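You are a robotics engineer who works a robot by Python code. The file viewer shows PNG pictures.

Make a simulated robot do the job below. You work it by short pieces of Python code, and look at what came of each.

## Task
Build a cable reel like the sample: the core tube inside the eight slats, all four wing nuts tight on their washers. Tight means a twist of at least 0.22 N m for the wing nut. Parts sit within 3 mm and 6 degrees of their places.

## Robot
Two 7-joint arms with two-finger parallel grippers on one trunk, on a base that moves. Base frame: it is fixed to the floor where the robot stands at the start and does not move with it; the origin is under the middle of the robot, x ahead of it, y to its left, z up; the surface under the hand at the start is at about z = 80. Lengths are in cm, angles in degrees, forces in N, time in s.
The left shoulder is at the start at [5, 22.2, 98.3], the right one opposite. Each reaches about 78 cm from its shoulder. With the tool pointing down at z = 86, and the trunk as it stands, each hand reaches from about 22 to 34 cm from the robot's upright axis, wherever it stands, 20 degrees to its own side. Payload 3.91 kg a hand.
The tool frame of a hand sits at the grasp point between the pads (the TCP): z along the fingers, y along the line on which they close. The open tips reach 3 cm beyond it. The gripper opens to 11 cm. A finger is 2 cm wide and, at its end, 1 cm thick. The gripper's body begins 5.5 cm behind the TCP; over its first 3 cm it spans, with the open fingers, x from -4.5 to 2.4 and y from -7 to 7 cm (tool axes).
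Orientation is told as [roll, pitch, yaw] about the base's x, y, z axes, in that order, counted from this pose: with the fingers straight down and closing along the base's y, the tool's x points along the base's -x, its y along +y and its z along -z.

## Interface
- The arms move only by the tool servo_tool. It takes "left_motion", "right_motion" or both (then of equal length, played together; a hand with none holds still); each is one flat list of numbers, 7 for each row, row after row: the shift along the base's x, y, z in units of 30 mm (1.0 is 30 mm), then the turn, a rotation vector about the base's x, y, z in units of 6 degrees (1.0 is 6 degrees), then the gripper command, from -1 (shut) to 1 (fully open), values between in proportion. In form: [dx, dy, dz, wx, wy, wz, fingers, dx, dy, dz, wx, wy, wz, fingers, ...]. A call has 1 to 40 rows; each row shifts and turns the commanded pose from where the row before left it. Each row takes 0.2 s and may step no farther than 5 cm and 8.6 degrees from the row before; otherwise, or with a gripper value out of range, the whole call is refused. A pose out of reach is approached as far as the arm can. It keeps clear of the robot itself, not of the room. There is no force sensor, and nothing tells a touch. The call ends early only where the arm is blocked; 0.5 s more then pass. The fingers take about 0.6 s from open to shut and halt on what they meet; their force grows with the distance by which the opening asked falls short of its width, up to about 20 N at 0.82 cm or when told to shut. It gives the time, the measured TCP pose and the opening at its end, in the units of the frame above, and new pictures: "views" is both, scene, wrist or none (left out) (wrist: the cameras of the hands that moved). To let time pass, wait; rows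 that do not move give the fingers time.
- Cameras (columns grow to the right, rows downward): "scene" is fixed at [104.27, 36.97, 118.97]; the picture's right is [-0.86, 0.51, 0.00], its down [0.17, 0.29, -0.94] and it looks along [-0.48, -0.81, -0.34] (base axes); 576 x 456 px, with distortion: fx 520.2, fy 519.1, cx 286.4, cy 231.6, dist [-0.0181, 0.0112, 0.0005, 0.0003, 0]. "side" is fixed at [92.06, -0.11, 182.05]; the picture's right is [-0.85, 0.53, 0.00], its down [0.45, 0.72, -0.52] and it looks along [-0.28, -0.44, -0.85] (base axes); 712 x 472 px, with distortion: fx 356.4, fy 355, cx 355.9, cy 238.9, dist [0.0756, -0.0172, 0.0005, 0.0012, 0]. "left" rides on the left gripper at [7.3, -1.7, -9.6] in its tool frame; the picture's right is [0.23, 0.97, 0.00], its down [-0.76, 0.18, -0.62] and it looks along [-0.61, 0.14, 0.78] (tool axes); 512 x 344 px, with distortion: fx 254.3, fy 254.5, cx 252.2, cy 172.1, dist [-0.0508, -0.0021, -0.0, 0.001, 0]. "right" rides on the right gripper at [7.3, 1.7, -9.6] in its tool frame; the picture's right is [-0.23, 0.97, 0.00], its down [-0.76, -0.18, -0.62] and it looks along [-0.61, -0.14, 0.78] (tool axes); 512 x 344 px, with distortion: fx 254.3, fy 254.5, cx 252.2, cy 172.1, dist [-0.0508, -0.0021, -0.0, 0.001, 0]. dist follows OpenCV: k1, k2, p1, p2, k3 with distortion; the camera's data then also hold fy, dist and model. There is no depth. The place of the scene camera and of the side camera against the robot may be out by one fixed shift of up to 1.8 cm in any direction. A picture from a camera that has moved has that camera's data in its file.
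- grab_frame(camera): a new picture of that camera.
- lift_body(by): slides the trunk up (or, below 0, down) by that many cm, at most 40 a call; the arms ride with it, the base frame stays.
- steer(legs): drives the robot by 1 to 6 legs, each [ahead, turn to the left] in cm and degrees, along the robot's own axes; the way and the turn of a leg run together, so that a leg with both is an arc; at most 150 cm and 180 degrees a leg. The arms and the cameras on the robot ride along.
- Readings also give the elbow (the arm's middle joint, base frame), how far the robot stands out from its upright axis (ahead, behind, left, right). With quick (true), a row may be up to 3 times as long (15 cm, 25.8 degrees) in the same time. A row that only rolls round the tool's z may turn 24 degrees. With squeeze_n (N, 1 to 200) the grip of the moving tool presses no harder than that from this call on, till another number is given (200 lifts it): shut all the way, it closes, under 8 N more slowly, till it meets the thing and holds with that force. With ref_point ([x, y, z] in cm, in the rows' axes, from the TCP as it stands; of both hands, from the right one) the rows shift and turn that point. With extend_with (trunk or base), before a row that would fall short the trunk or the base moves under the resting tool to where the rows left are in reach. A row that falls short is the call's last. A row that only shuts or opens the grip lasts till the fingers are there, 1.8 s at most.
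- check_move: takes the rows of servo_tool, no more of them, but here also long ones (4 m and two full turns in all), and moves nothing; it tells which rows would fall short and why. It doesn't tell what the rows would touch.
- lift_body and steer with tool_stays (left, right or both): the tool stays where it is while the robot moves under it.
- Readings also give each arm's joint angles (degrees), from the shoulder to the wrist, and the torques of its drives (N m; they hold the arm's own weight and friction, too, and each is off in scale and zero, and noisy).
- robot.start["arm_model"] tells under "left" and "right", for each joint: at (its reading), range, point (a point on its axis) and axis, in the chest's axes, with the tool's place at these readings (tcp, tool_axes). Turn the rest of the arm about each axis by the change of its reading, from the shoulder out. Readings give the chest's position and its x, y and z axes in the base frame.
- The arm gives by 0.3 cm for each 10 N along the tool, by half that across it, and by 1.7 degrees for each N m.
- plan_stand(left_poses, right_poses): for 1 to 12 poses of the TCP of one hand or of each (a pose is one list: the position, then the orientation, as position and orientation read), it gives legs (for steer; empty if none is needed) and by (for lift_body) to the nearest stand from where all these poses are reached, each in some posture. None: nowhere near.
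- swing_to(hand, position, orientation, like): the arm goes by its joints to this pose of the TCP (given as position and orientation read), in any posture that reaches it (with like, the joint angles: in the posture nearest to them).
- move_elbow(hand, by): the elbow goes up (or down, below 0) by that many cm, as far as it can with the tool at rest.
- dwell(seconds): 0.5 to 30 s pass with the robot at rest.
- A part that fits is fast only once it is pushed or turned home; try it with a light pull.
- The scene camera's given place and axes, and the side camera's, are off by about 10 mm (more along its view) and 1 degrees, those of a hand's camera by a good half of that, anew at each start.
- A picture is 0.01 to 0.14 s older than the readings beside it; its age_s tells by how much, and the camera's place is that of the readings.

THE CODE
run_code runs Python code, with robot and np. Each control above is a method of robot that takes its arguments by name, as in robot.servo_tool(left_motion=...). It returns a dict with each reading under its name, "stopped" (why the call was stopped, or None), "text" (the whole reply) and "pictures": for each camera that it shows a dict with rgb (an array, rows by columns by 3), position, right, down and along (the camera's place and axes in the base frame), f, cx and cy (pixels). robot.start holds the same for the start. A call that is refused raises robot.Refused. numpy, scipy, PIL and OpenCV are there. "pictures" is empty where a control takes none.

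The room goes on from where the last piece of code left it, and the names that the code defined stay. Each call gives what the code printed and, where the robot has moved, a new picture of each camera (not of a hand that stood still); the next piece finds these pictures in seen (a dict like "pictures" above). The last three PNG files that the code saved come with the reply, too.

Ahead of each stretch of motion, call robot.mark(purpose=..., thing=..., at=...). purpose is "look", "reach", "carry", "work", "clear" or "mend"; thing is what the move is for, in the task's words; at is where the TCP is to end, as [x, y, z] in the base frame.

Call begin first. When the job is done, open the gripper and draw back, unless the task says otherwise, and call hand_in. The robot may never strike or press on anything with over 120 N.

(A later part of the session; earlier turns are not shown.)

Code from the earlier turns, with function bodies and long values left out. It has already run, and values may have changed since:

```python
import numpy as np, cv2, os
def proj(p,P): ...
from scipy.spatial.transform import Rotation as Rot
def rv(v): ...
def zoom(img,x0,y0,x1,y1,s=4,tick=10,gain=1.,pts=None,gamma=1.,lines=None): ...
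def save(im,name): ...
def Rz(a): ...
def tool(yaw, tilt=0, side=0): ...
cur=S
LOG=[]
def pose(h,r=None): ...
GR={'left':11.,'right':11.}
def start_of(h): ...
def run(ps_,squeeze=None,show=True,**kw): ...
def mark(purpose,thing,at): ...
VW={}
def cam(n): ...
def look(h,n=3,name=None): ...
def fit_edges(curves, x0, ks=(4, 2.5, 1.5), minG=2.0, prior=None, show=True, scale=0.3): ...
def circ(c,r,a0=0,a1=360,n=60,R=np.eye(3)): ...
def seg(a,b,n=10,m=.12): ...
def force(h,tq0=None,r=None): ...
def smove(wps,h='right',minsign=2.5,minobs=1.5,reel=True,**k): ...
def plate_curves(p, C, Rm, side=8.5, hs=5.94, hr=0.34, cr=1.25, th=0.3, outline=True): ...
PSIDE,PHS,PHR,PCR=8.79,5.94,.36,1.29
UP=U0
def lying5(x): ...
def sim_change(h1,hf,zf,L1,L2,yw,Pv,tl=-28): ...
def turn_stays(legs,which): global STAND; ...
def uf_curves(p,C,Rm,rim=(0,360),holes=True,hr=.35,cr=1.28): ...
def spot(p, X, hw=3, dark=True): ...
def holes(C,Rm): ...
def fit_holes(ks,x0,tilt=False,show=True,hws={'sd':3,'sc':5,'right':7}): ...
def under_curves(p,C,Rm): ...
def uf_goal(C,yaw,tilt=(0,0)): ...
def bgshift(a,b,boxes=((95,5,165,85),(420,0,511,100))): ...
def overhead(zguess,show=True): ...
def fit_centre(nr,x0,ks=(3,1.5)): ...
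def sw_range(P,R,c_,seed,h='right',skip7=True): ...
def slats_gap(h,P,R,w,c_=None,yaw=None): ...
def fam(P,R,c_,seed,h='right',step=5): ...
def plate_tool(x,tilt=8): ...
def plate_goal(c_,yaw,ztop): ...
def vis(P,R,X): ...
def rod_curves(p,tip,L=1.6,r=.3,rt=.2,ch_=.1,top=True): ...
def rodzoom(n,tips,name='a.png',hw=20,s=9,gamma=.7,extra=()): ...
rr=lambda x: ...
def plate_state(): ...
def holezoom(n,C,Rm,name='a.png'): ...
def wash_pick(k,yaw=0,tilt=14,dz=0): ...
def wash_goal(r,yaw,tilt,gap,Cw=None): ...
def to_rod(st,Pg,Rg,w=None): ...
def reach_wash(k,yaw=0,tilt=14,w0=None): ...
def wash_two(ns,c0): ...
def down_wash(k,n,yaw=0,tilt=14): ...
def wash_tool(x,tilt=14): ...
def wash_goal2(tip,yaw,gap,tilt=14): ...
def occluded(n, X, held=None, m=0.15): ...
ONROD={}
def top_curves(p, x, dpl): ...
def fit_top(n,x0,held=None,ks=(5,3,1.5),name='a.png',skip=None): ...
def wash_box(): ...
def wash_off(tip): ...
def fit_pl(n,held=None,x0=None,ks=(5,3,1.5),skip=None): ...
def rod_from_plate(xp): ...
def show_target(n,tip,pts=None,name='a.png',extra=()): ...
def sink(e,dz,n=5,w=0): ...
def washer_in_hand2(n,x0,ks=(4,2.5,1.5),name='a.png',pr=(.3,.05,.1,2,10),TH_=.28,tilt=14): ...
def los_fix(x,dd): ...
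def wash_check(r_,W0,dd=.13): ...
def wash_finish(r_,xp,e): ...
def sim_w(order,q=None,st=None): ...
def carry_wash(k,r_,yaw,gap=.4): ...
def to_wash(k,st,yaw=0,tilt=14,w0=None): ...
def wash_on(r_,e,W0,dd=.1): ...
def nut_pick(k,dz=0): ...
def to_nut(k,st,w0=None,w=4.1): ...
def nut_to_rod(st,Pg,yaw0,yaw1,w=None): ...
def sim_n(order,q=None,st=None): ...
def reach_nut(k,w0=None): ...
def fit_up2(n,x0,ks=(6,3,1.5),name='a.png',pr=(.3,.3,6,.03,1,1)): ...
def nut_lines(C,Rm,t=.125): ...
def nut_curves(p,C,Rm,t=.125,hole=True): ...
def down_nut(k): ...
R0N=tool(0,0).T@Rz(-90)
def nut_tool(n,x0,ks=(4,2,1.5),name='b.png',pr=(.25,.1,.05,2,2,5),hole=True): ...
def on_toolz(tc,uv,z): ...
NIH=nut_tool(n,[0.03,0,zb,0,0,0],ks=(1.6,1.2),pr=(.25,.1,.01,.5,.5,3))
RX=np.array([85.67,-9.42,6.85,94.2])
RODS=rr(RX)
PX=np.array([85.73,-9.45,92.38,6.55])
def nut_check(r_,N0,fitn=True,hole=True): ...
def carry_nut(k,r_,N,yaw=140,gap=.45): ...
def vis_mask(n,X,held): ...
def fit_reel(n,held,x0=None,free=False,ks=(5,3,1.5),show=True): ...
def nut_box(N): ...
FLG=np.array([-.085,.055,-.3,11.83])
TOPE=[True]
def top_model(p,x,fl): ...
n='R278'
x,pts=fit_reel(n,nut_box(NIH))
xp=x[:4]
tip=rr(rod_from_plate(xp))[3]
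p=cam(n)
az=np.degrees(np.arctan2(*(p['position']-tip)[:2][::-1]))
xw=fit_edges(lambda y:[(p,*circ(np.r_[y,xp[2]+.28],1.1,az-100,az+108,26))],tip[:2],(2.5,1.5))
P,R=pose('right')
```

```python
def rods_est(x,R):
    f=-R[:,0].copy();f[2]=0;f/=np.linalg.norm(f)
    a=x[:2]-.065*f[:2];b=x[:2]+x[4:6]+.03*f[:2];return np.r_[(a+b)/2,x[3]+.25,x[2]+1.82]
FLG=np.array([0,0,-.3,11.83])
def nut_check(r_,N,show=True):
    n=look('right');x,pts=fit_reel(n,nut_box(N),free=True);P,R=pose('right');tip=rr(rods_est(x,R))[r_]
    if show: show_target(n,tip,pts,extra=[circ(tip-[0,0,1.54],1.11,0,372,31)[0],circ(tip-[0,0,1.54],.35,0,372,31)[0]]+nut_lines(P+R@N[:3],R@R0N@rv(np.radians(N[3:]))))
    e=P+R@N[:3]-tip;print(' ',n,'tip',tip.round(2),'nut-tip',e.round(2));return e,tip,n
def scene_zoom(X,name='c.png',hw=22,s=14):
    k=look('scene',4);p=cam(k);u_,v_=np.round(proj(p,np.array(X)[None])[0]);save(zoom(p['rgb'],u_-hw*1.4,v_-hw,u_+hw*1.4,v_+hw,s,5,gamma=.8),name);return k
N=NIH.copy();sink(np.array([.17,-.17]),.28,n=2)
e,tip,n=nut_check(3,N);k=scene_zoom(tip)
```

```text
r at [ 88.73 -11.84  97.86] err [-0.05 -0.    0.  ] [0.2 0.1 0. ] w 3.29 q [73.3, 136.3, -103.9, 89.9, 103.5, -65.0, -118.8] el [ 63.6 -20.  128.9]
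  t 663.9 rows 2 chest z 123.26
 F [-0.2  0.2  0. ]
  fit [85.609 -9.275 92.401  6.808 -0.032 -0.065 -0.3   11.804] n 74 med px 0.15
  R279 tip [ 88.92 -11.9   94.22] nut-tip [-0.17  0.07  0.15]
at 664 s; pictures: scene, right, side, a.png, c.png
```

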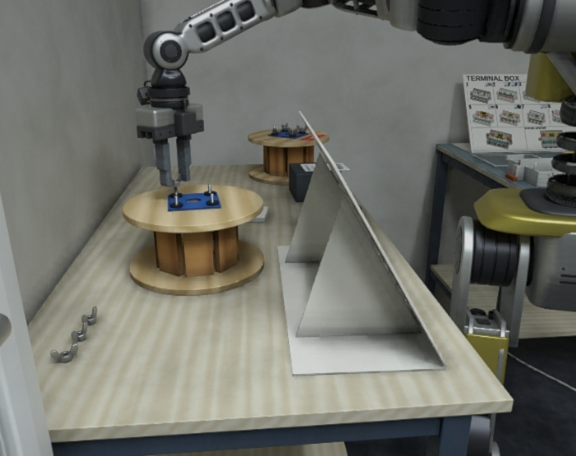

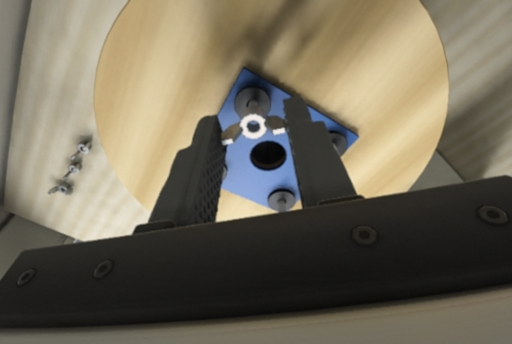

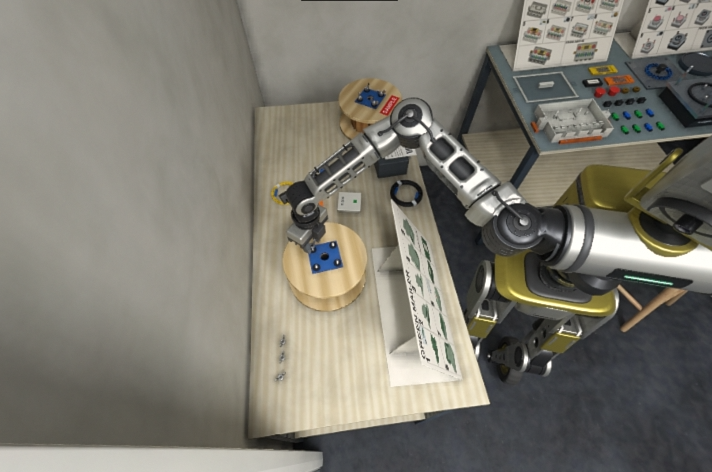

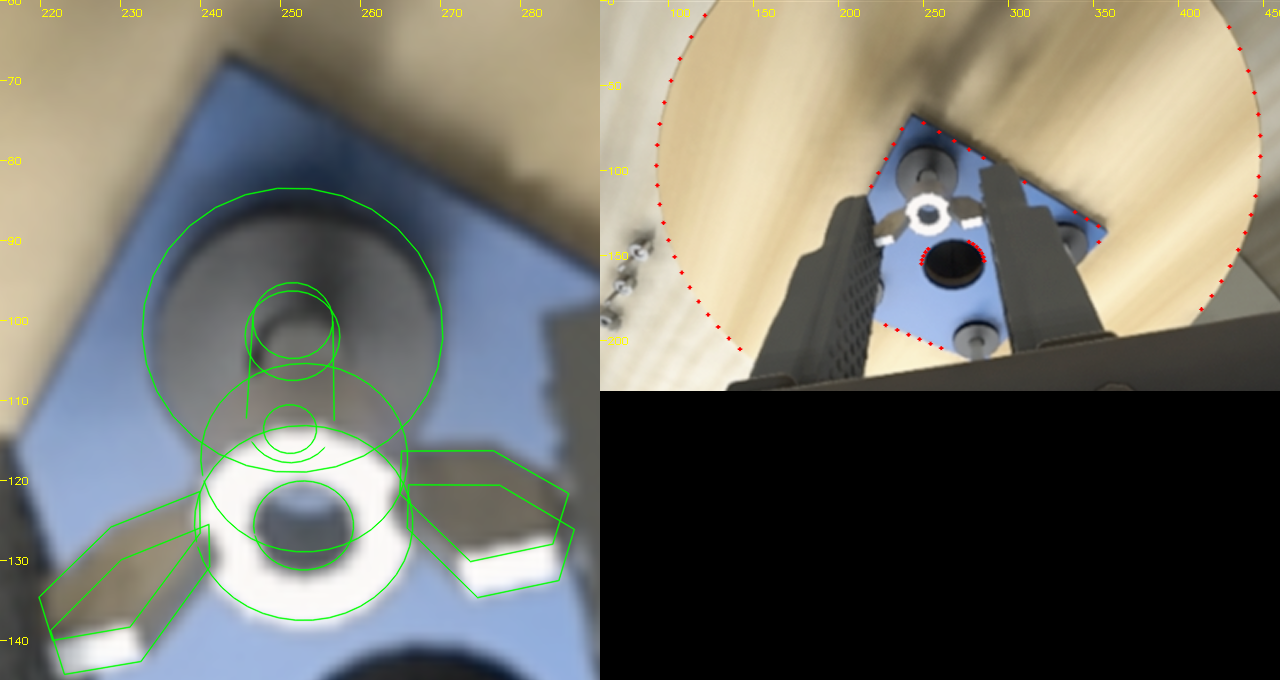

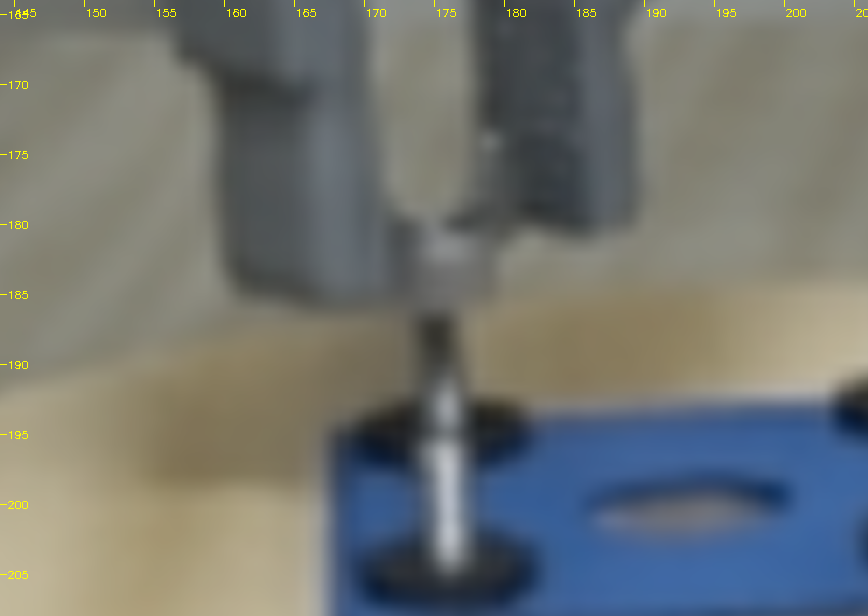

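```python
def local_rod(n,r_,zp=92.38,tip0=None,name='a.png'):
    p=cam(n);tip0=RODS[r_] if tip0 is None else tip0;az=np.degrees(np.arctan2(*(p['position']-tip0)[:2][::-1]));out={}
    xw=fit_edges(lambda y:[(p,*circ(np.r_[y[:2],zp+.28],y[2],az-115,az+122,30))],np.r_[tip0[:2],1.06],(4,2.5,1.2),show=False);out['washer']=xw
    xh=fit_edges(lambda y:[(p,*circ(np.r_[y[:2],zp+.28],.35,az-70,az+78,12))],xw[:2],(1.5,1.),show=False);out['hole']=xh
    sg=np.sign((Rz(-6.6)@(tip0-PX[:3]))[:2]);Rm=Rz(6.6)
    def cv_(y):
        c_=np.r_[y,zp]+Rm@np.r_[sg*1.425,0];return [(p,*seg(c_,c_-Rm@[sg[0]*2.6,0,0],10,.08)),(p,*seg(c_,c_-Rm@[0,sg[1]*2.6,0],10,.08))]
    xc=fit_edges(cv_,xw[:2],(2.5,1.2),show=False);out['corner']=xc
    L=[circ(np.r_[xw[:2],zp+.28],xw[2],0,372,31)[0],circ(np.r_[xh,zp+.28],.35,0,372,31)[0]]+[c_[1] for c_ in cv_(xc)]
    save(np.hstack([zoom(p['rgb'],215,58,290,130,8,10,gamma=.7,lines=l) for l in(None,[proj(p,l_) for l_ in L])]),name)
    print({k:v.round(2).tolist() for k,v in out.items()});return out
o=local_rod('R278',3,tip0=np.array([88.8,-11.82,94.2]),name='b.png');o=local_rod(n,3,tip0=np.array([88.8,-11.82,94.2]))
P,R=pose('right');print((P+R@N[:3]).round(2))
```

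```text
{'washer': [88.78, -11.79, 1.11], 'hole': [88.72, -11.76], 'corner': [88.93, -11.8]}
{'washer': [88.76, -11.74, 1.11], 'hole': [88.78, -11.74], 'corner': [88.88, -11.56]}
[ 88.75 -11.83  94.37]
at 664 s; pictures: b.png, a.png
```

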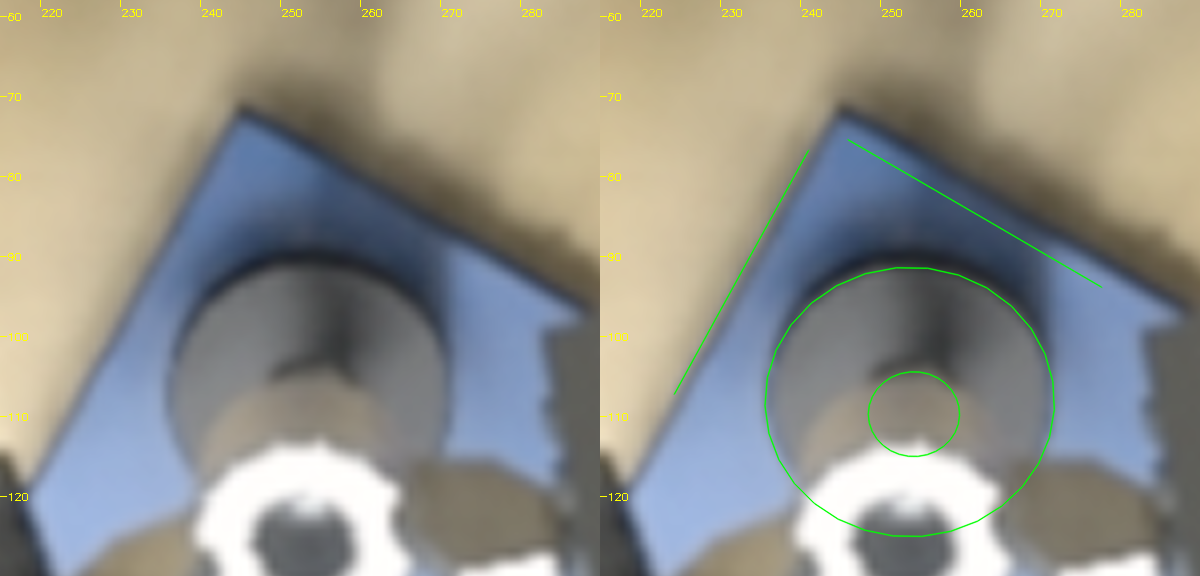

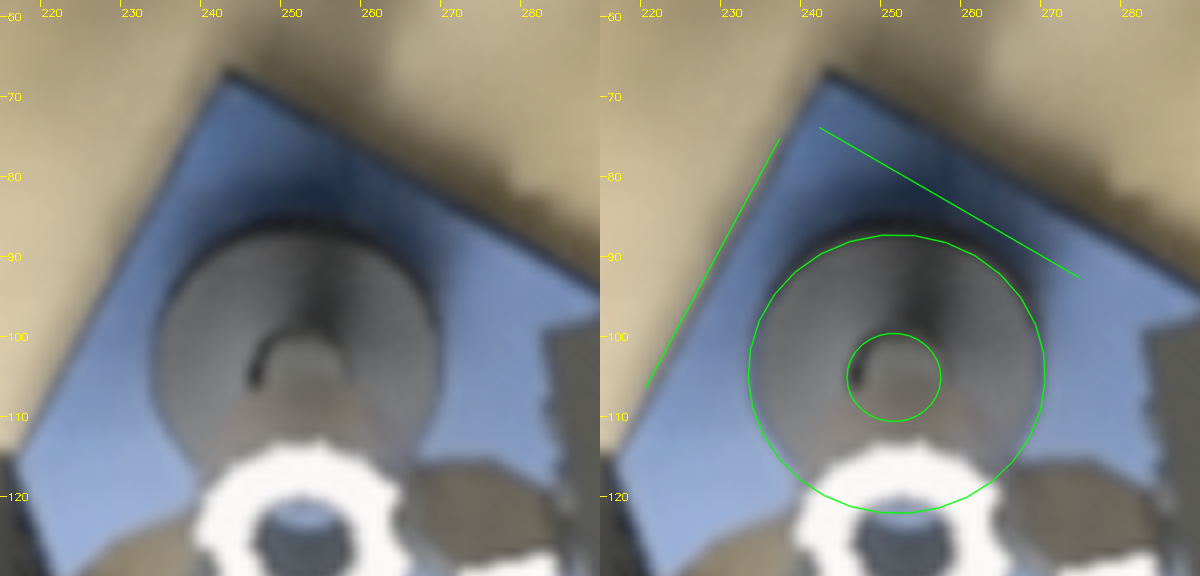

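```python
TQ=np.array(cur['right_joint torques'])
sink(np.array([0.,-.02]),.45,n=4)
n=look('right');P,R=pose('right');print('nut bottom',(P+R@N[:3]).round(2));N2_=nut_tool(n,N,ks=(2,1.2),pr=(.25,.1,.005,.7,3,3),hole=True);k=scene_zoom(tip)
```

```text
r at [ 88.81 -11.88  97.46] err [ 0.03 -0.07  0.05] [ 0.1 -0.1 -0. ] w 3.29 q [73.6, 136.0, -104.6, 89.6, 103.3, -64.4, -118.8] el [ 63.7 -19.7 128.4]
  t 665.1 rows 4 chest z 123.26
 F [-1.  -0.3  2. ]
nut bottom [ 88.84 -11.89  93.97]
  fit [ 0.049 -0.014  3.487 -0.873 -0.551 -0.297] n 75 med px 0.24
at 665 s; pictures: scene, right, side, b.png, c.png
```

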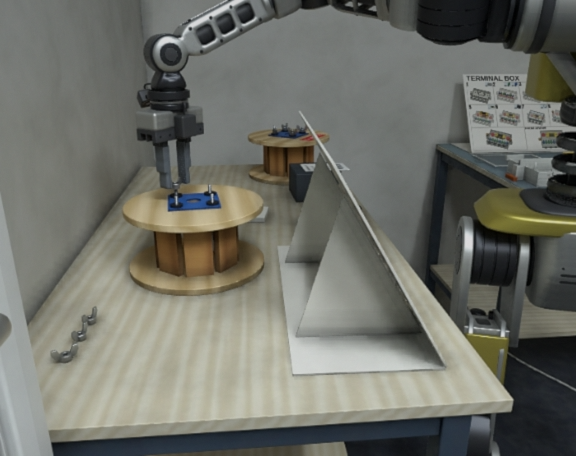

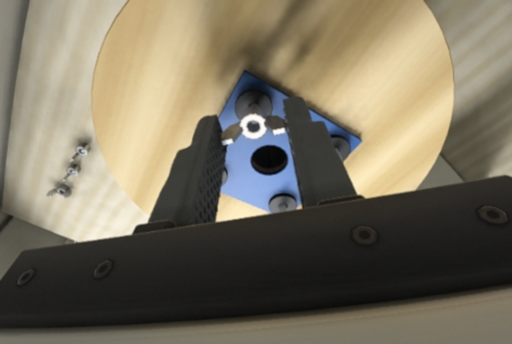

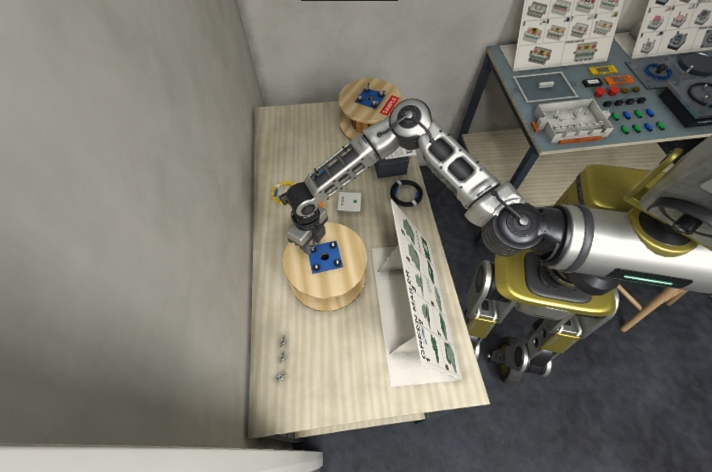

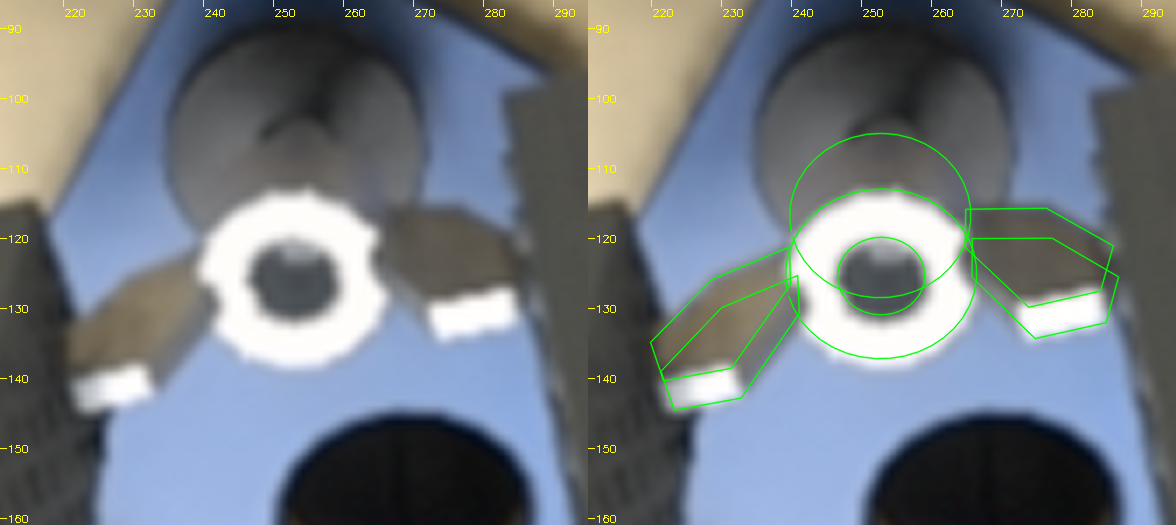

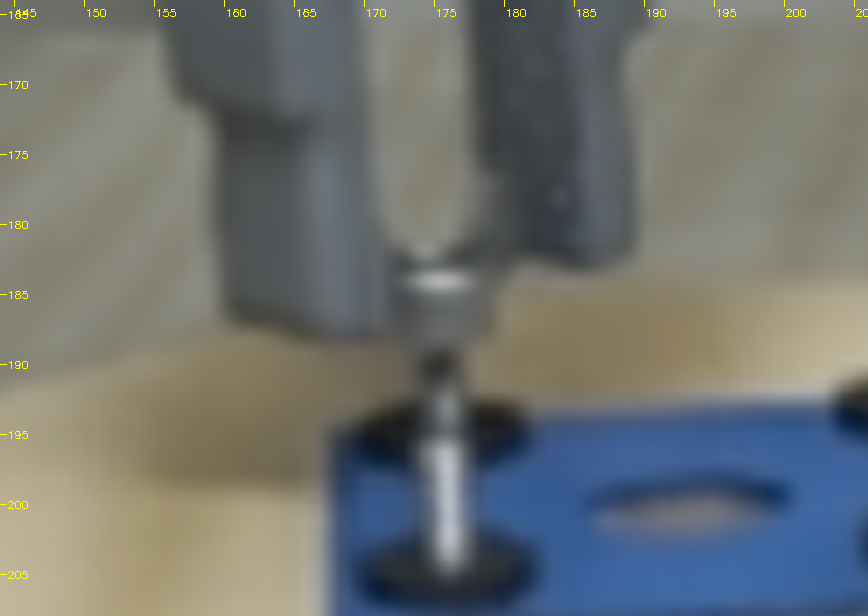

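```python
sink(np.zeros(2),.22,n=2);print('total F',force('right',TQ))
n=look('right');P,R=pose('right');print('nut bottom',(P+R@N[:3]).round(2));N2_=nut_tool(n,N,ks=(2,1.2),pr=(.25,.1,.005,.7,3,3),hole=True)
```

```text
r at [ 88.8  -11.9   97.21] err [ 0.01 -0.08  0.02] [0.1 0.  0.1] w 3.29 q [73.9, 135.8, -105.1, 89.4, 103.2, -64.2, -118.9] el [ 63.9 -19.2 128.3]
  t 665.7 rows 2 chest z 123.26
 F [-0.1  0.2 -0. ]
total F (array([-1.2, -0.1,  2. ]), array([ 0.04, -0.62, -0.2 , -0.25,  0.09, -0.02, -0.02]))
nut bottom [ 88.81 -11.9   93.72]
  fit [ 0.066 -0.007  3.488 -1.178 -0.432 -0.056] n 72 med px 0.25
at 666 s; pictures: scene, side, b.png
```

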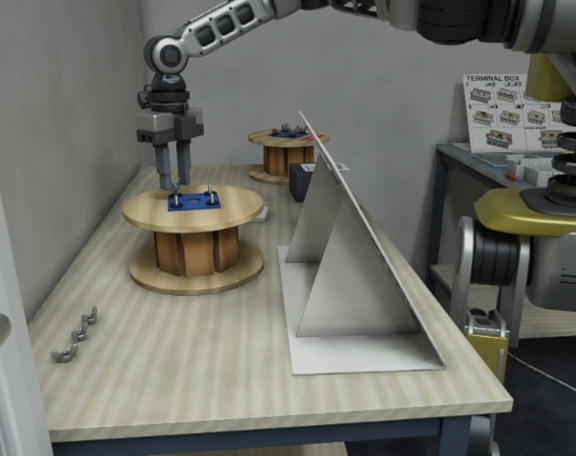

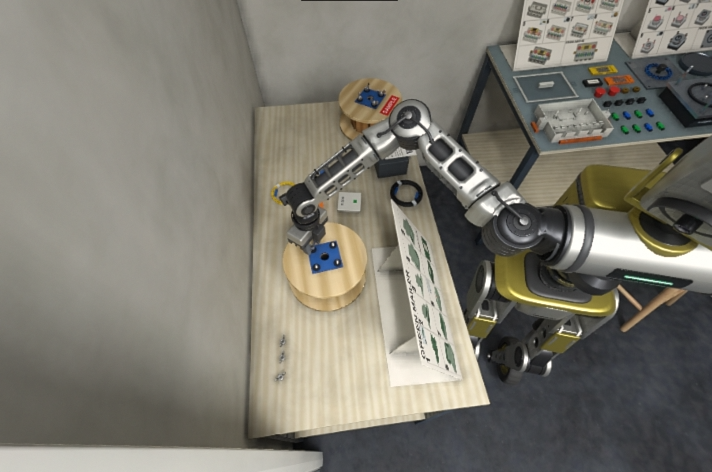

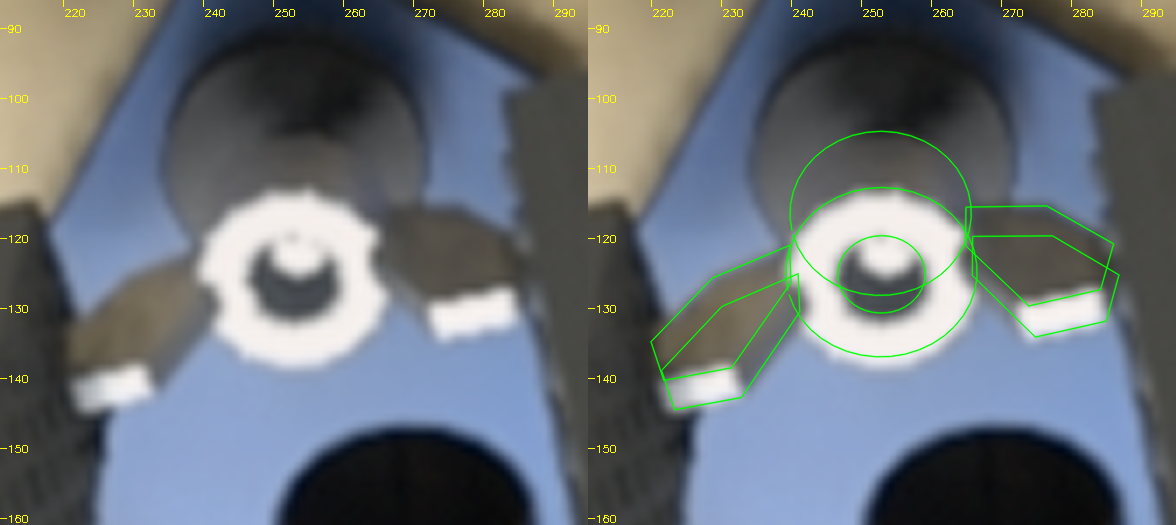

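```python
for i in range(4):
    sink(np.zeros(2),.25,n=2);F=force('right',TQ)[0];P,R=pose('right');zb=(P+R@N[:3])[2];print('total F',F,'nut bottom',zb.round(2))
    if F[2]>4.5 or zb<92.8: break
n=look('right');N2_=nut_tool(n,N,ks=(2,1.2),pr=(.25,.1,.005,.7,3,3),hole=False);k=scene_zoom(tip)
```

```text
r at [ 88.78 -11.95  96.89] err [-0.   -0.13 -0.05] [ 0.1 -0.   0. ] w 3.29 q [74.1, 135.7, -105.6, 89.3, 103.1, -63.8, -118.9] el [ 63.9 -19.6 128.1]
  t 666.4 rows 2 chest z 123.26
 F [ 0.2  0.1 -0.1]
total F [-1. -0.  2.] nut bottom 93.4
  r at [ 88.82 -11.81  96.67] err [ 0.04  0.   -0.02] [ 0.1 -0.1  0.1] w 3.3 q [74.2, 135.4, -105.9, 89.3, 102.9, -63.5, -118.7] el [ 63.8 -19.4 128.2]
  t 667.1 rows 2 chest z 123.26
 F [ 1.4 -2.3 -2.3]
total F [ 0.4 -2.4 -0.3] nut bottom 93.18
  r at [ 88.84 -11.94  96.6 ] err [ 0.06 -0.12  0.16] [ 0.  -0.1  0. ] w 3.29 q [74.3, 135.4, -106.1, 89.1, 102.9, -63.4, -118.8] el [ 63.9 -19.2 128.2]
  t 667.7 rows 2 chest z 123.27
 F [-1.2  1.1  5.6]
total F [-0.8 -1.2  5.3] nut bottom 93.11
  fit [ 0.065  0.001  3.488 -0.101 -0.597  0.598] n 70 med px 0.35
at 668 s; pictures: scene, right, side, b.png, c.png
```

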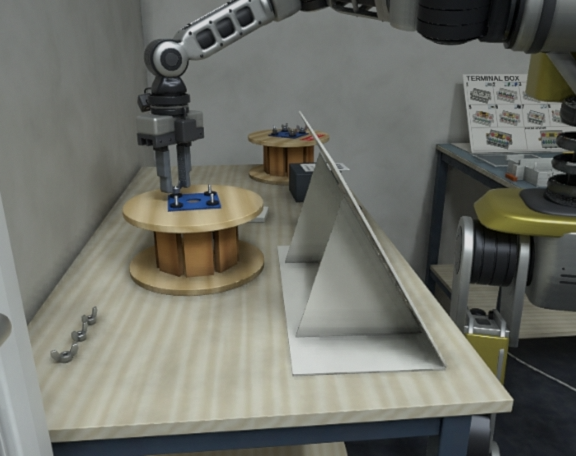

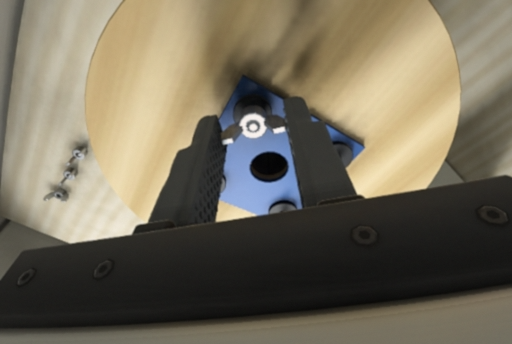

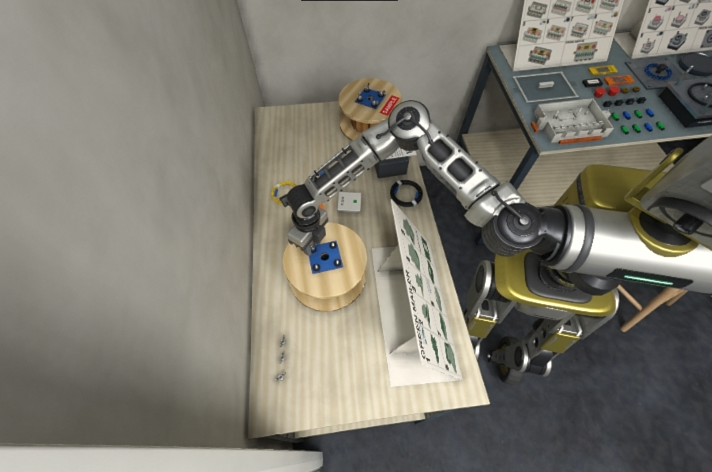

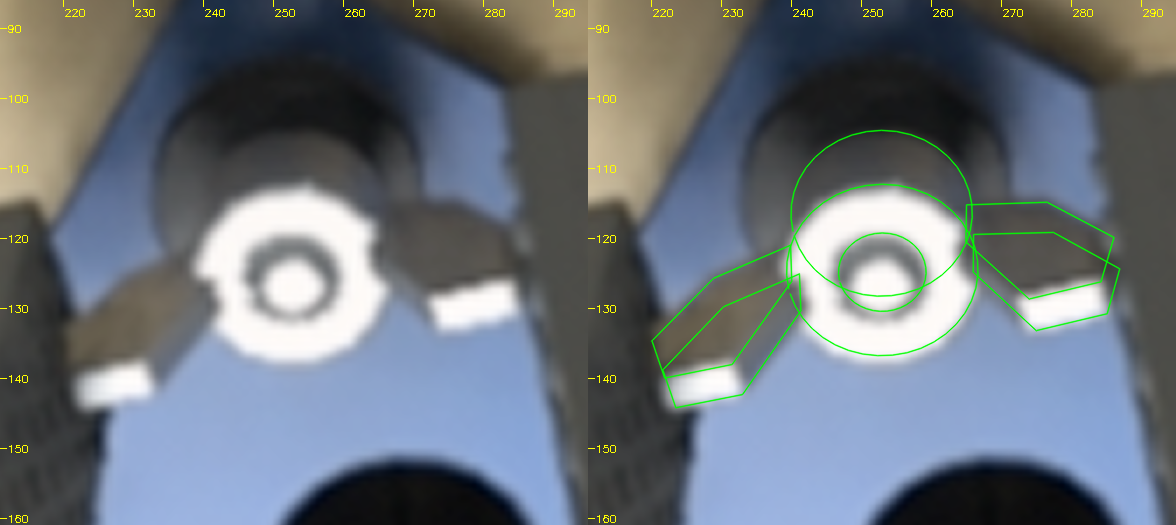

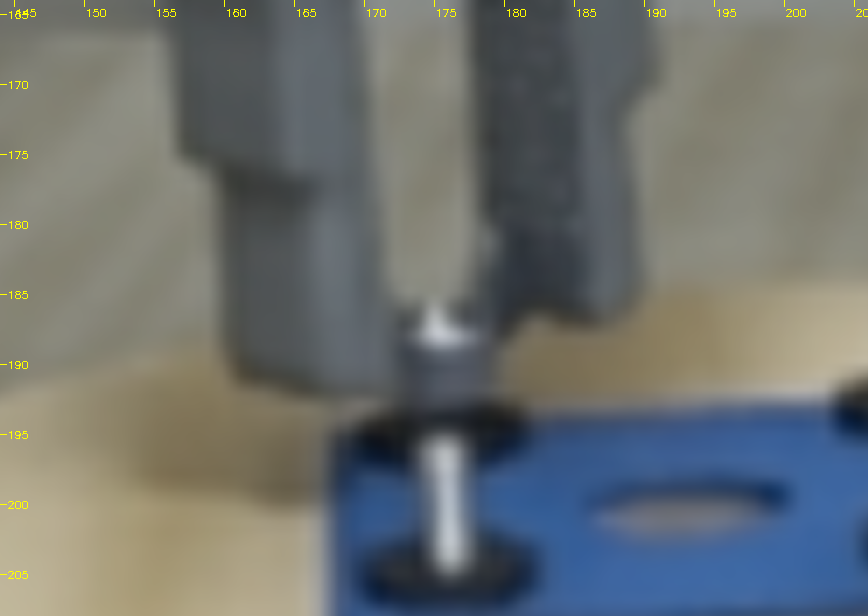

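```python
mark('work','wing nut',pose('right')[0]-[0,0,.45])
def yaw_of(R): return np.degrees(np.arctan2(-R[1,0],-R[0,0]))
def twist(a,dz=0.,g=None,step=22.5,dxy=(0,0),show=True,ease=True):
    Pc,Rc=start_of('right');g=GR['right'] if g is None else g;n_=int(np.ceil(abs(a)/step-1e-9))
    fs=np.arange(1,n_+1)/n_
    r=run({'right':[(Pc+np.r_[dxy,-dz]*f,Rc@Rz(a*f),g) for f in fs]},show=False)
    P,R=pose('right');Pc,Rc=start_of('right');er=np.degrees(Rot.from_matrix(Rc.T@R).as_rotvec())
    if show: print(' yaw',yaw_of(R).round(1),'P',P.round(2),'err',(P-Pc).round(2),'rot err',er.round(1),'w',r['right_width'],'tq',r['right_joint torques'],'q',np.round(r['right_joint angles']).astype(int).tolist(),'t',r['clock'])
    return r
print(cur['right_joint torques'],TQ)
r=twist(90,.03,step=18)
n=look('right');N2_=nut_tool(n,N,ks=(2,1.2),pr=(.25,.1,.05,.7,3,5),hole=False);k=scene_zoom(tip)
```

```text
[-5.16, 3.04, 3.46, 0.56, 0.29, 0.27, 0.02] [-5.65  4.4   4.41  0.08  0.06  0.2   0.05]
 yaw 50.2 P [ 88.9  -11.89  96.59] err [ 0.12 -0.08  0.18] rot err [ 0.3 -0.6 -0.2] w 3.29 tq [-5.45, 4.84, 2.11, 1.11, 0.5, -0.09, 0.11] q [65, 134, -107, 89, 111, -56, -31] t 669.1
  fit [ 0.18   0.012  3.233  0.722 -2.256 -0.293] n 66 med px 0.28
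at 669 s; pictures: scene, right, side, b.png, c.png
```

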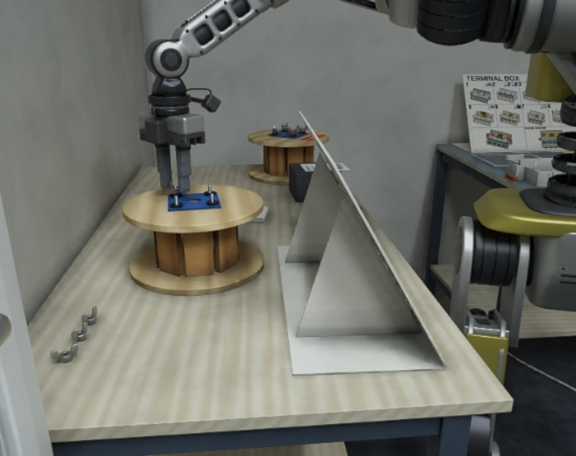

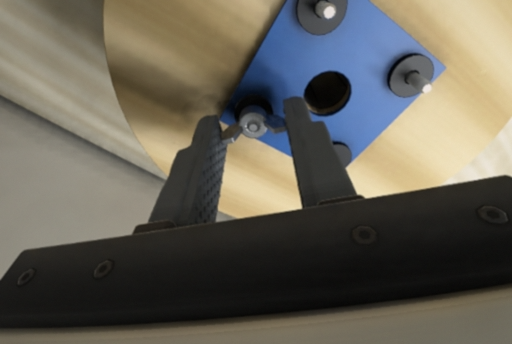

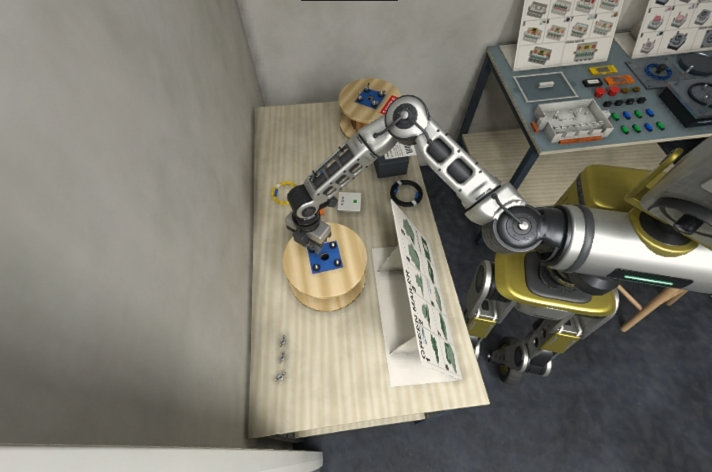

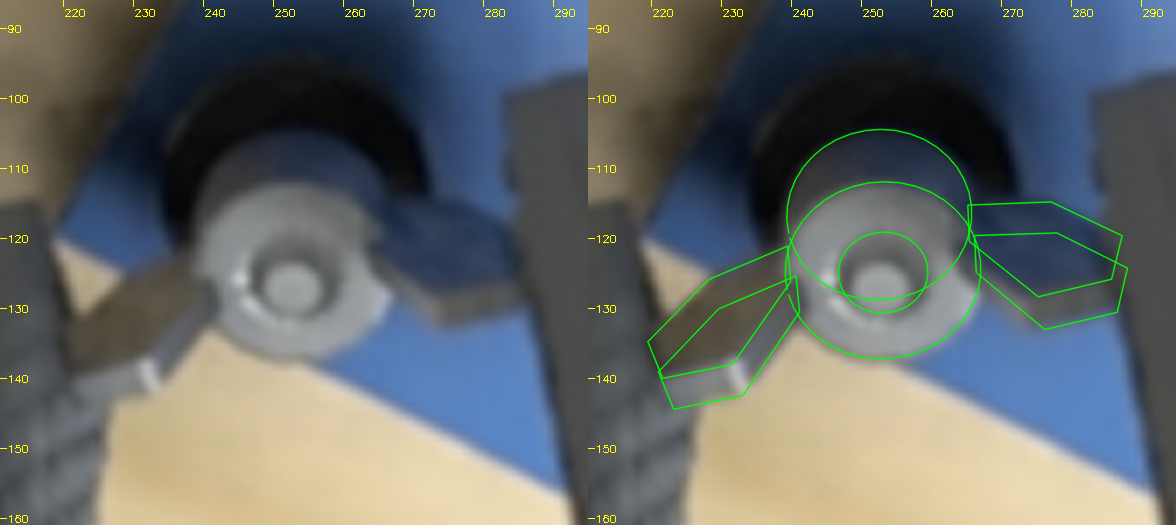

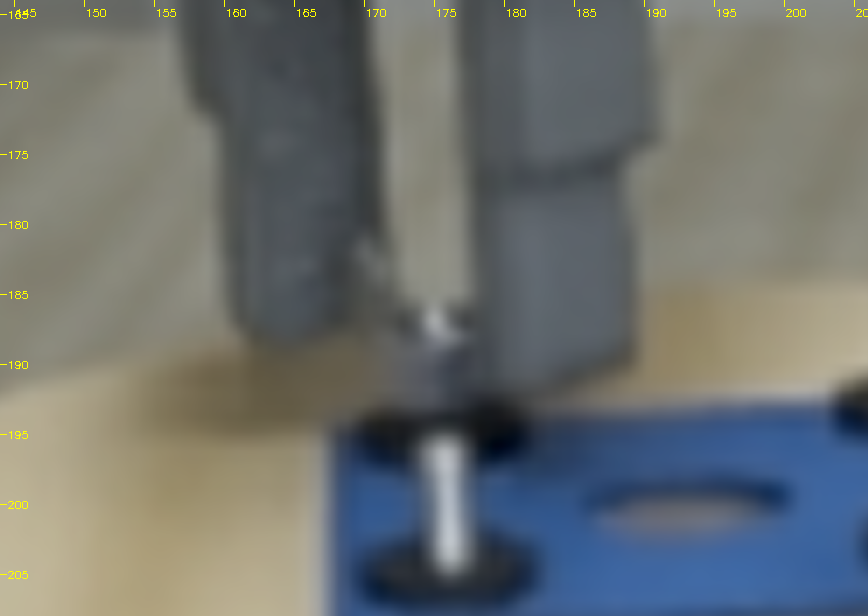

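```python
r=twist(185,.05)
n=look('right');N2_=nut_tool(n,N,ks=(2,1.2),pr=(.25,.1,.005,.7,3,5),hole=False);k=scene_zoom(tip)
```

```text
yaw -134.9 P [ 88.89 -11.96  96.54] err [ 0.11 -0.15  0.18] rot err [-0.2 -0.3 -0.1] w 3.29 tq [-3.51, 8.92, 1.52, 0.0, 0.36, 0.07, 0.09] q [34, 127, -105, 89, 144, -40, 137] t 671.4
  fit [-0.007 -0.092  3.488  1.038 -2.075 -0.49 ] n 50 med px 0.2
at 671 s; pictures: scene, right, side, b.png, c.png
```

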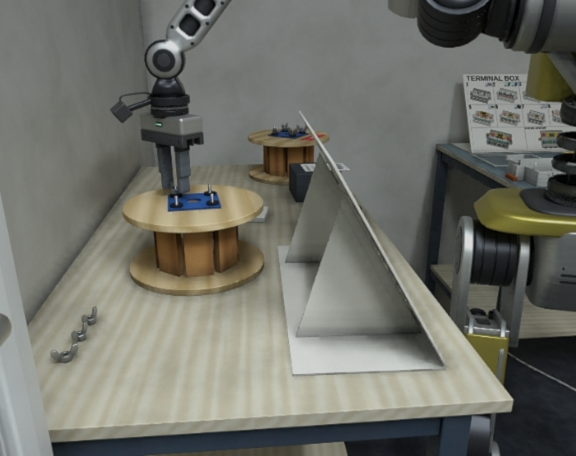

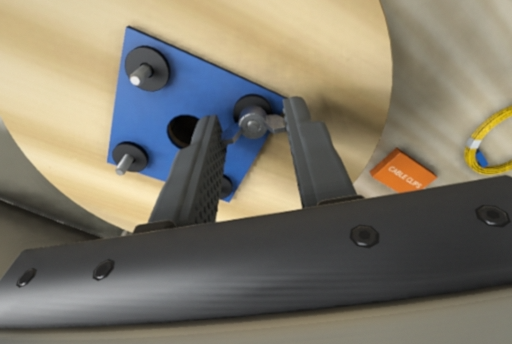

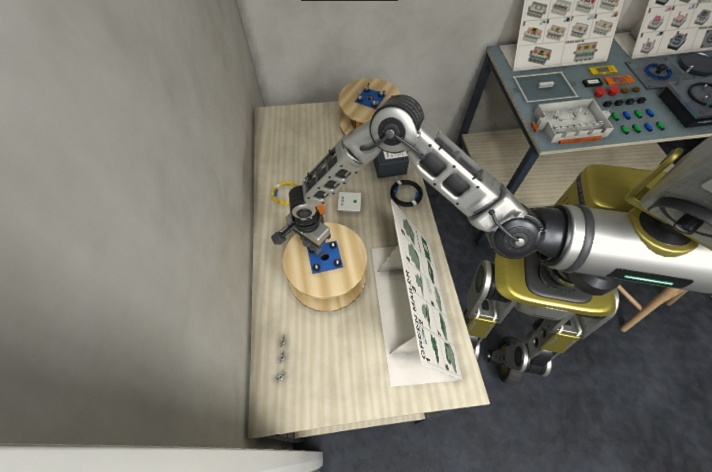

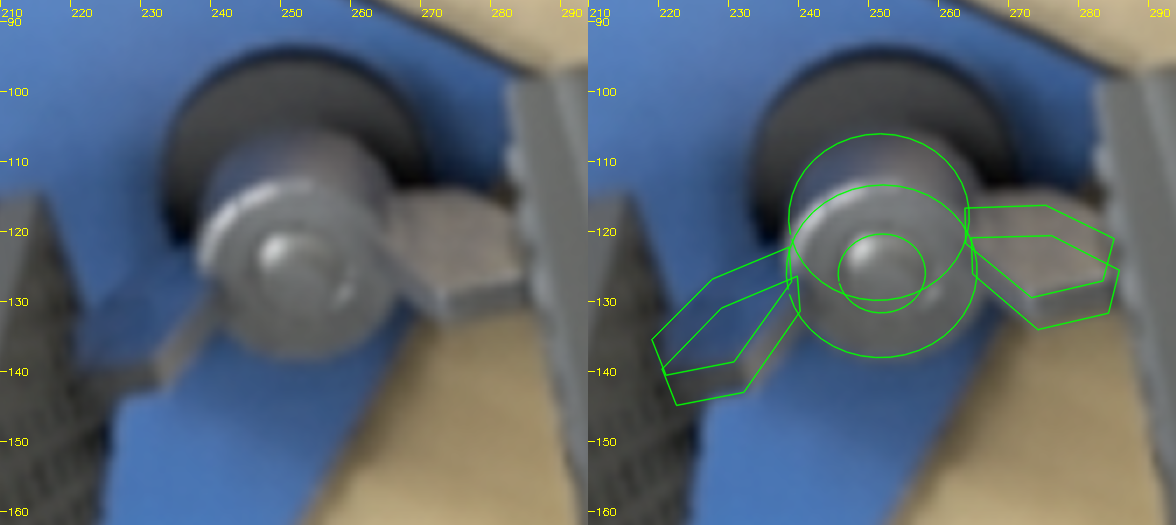

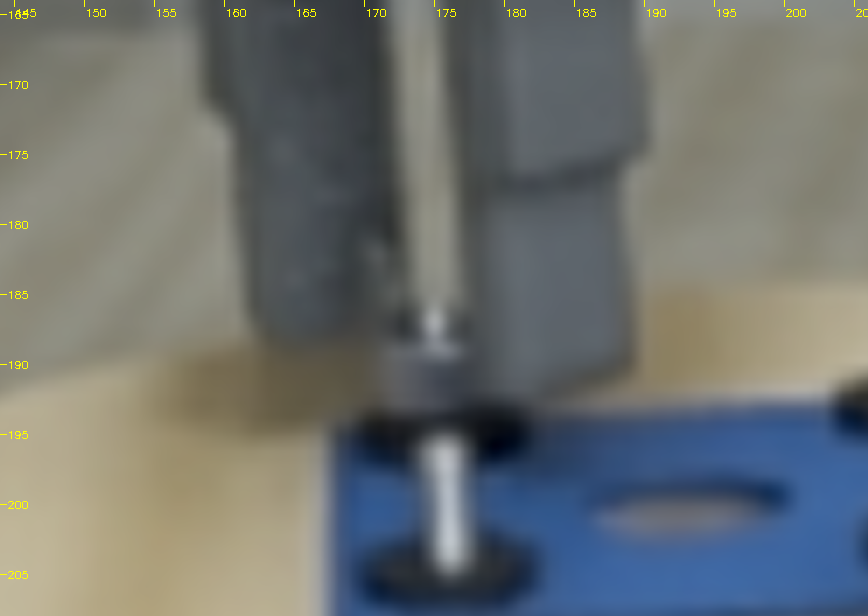

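```python
tq0=np.array(cur['right_joint torques']);z0_=pose('right')[0][2]
sink(np.zeros(2),-.42,n=2);print('rose by',(pose('right')[0][2]-z0_).round(2))
n=look('right');save(zoom(VW[n]['rgb'],210,88,294,162,8,10,gamma=.8),'b.png')
print([(l['clock'],l['right_joint angles'][6],l['right_joint torques'][6]) for l in LOG[-45:] if 'right_joint torques' in l])
```

```text
r at [ 88.81 -11.89  96.67] err [ 0.03 -0.08 -0.11] [-0.4  0.2  0.2] w 3.29 q [33.8, 127.6, -104.5, 89.2, 143.5, -39.9, 137.1] el [ 69.5 -10.8 137. ]
  t 672.0 rows 2 chest z 123.33
 F [ 1.2 -0.2 -9.8]
rose by 0.12
[(603.1, 119.1, -0.03), (604.1, 119.9, 0.05), (605.2, 123.1, 0.07), (605.8, 123.1, 0.03), (609.5, 42.2, 0.07), (610.8, 39.1, 0.08), (611.4, 39.3, 0.02), (615.3, 106.8, 0.02), (616.2, 107.7, 0.0), (617.3, 109.6, 0.07), (618.6, 113.9, 0.07), (619.1, 114.1, 0.03), (620.4, 103.0, 0.01), (621.9, 101.6, 0.07), (625.9, 46.5, 0.08), (627.4, 39.8, 0.04), (628.4, 38.9, 0.0), (629.0, 40.8, -0.02), (633.3, 44.5, 0.09), (634.1, 44.9, 0.06), (635.2, 45.4, 0.0), (636.2, 46.6, 0.08), (636.8, 46.7, 0.1), (640.2, 43.9, 0.02), (641.4, 41.6, 0.02), (641.9, 41.7, 0.07), (646.2, 29.1, -0.02), (647.0, 29.5, 0.03), (648.2, 29.9, 0.08), (649.4, 30.8, 0.09), (650.3, 30.9, 0.04), (654.2, 57.3, 0.05), (656.2, 54.6, -0.02), (656.9, 52.8, 0.04), (657.5, 52.8, 0.03), (663.2, -119.6, 0.09), (663.9, -118.8, 0.05), (665.1, -118.8, -0.01), (665.7, -118.9, 0.03), (666.4, -118.9, -0.02), (667.1, -118.7, 0.01), (667.7, -118.8, 0.02), (669.1, -31.3, 0.11), (671.4, 136.9, 0.09), (672.0, 137.1, 0.01)]
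at 672 s; pictures: scene, side, b.png
```

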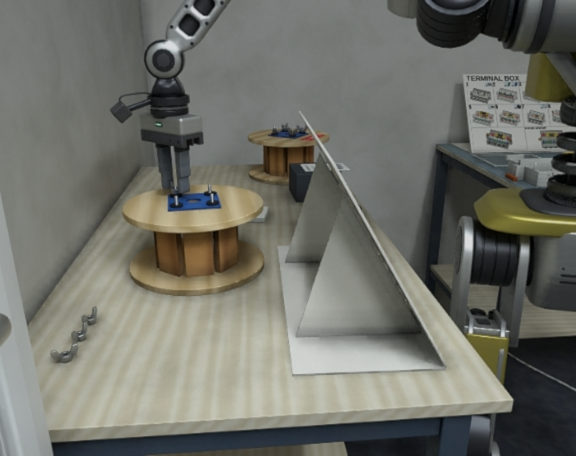

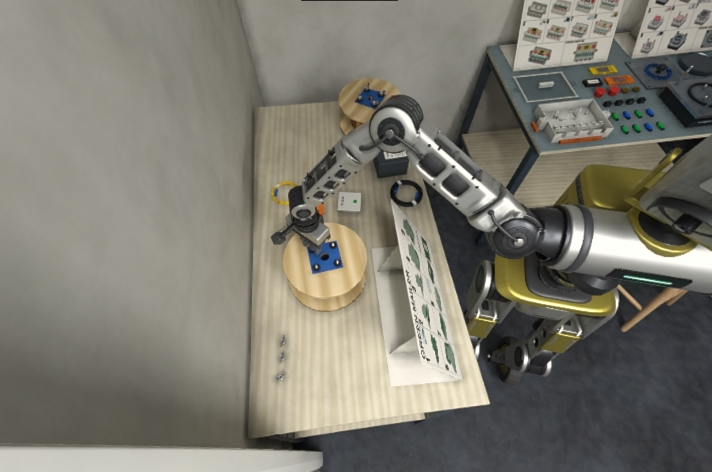

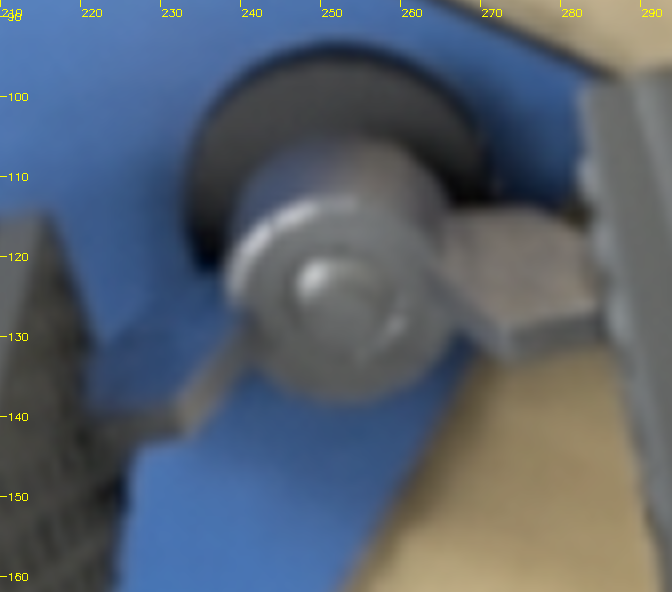

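```python
def tq7(m=12):
    v=[]
    for i in range(m):
        r=robot.grab_frame(camera='right');v.append(r['right_joint torques'][6] if 'right_joint torques' in r else np.nan)
    return np.array(v)
print(tq7(6))
def stroke(turn=180,back=180,dz=.05,d0=(0,0,0),wo=4.3,step=22.5,show=True):
    Pc,Rc=start_of('right');rows=[(Pc,Rc,wo)];nb=int(np.ceil(back/step-1e-9));d0=np.array(d0,float)
    rows+=[(Pc+d0*f,Rc@Rz(-back*f),wo) for f in np.arange(1,nb+1)/nb];P1,R1,_=rows[-1]
    rows+=[(P1,R1,wo),(P1,R1,0)]
    nt=int(np.ceil(turn/step-1e-9))
    rows+=[(P1-[0,0,dz*f],R1@Rz(turn*f),0) for f in np.arange(1,nt+1)/max(nt,1)]
    r=run({'right':rows},show=False);P,R=pose('right');Pc,Rc=start_of('right');er=np.degrees(Rot.from_matrix(Rc.T@R).as_rotvec())
    print(' yaw',yaw_of(R).round(1),'P',P.round(2),'err',(P-Pc).round(2),'rot err',er.round(1),'w',r['right_width'],'tq7',r['right_joint torques'][6],'q',np.round(r['right_joint angles']).astype(int).tolist(),'t',r['clock'])
    return r
def nutview(name='b.png',s=7):
    n=look('right');im=zoom(VW[n]['rgb'],210,88,294,162,s,10,gamma=.8)
    if name: save(im,name)
    return im
TURNED={3:275}
r=stroke(d0=(.06,-.04,-.22));TURNED[3]+=180;nutview()
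```

```text
[nan nan nan nan nan nan]
 yaw -135.2 P [ 88.92 -11.99  96.53] err [ 0.08 -0.14  0.02] rot err [0.  0.  0.2] w 3.29 tq7 0.0 q [35, 128, -105, 89, 143, -40, 137] t 677.2
at 677 s; pictures: scene, side, b.png
```

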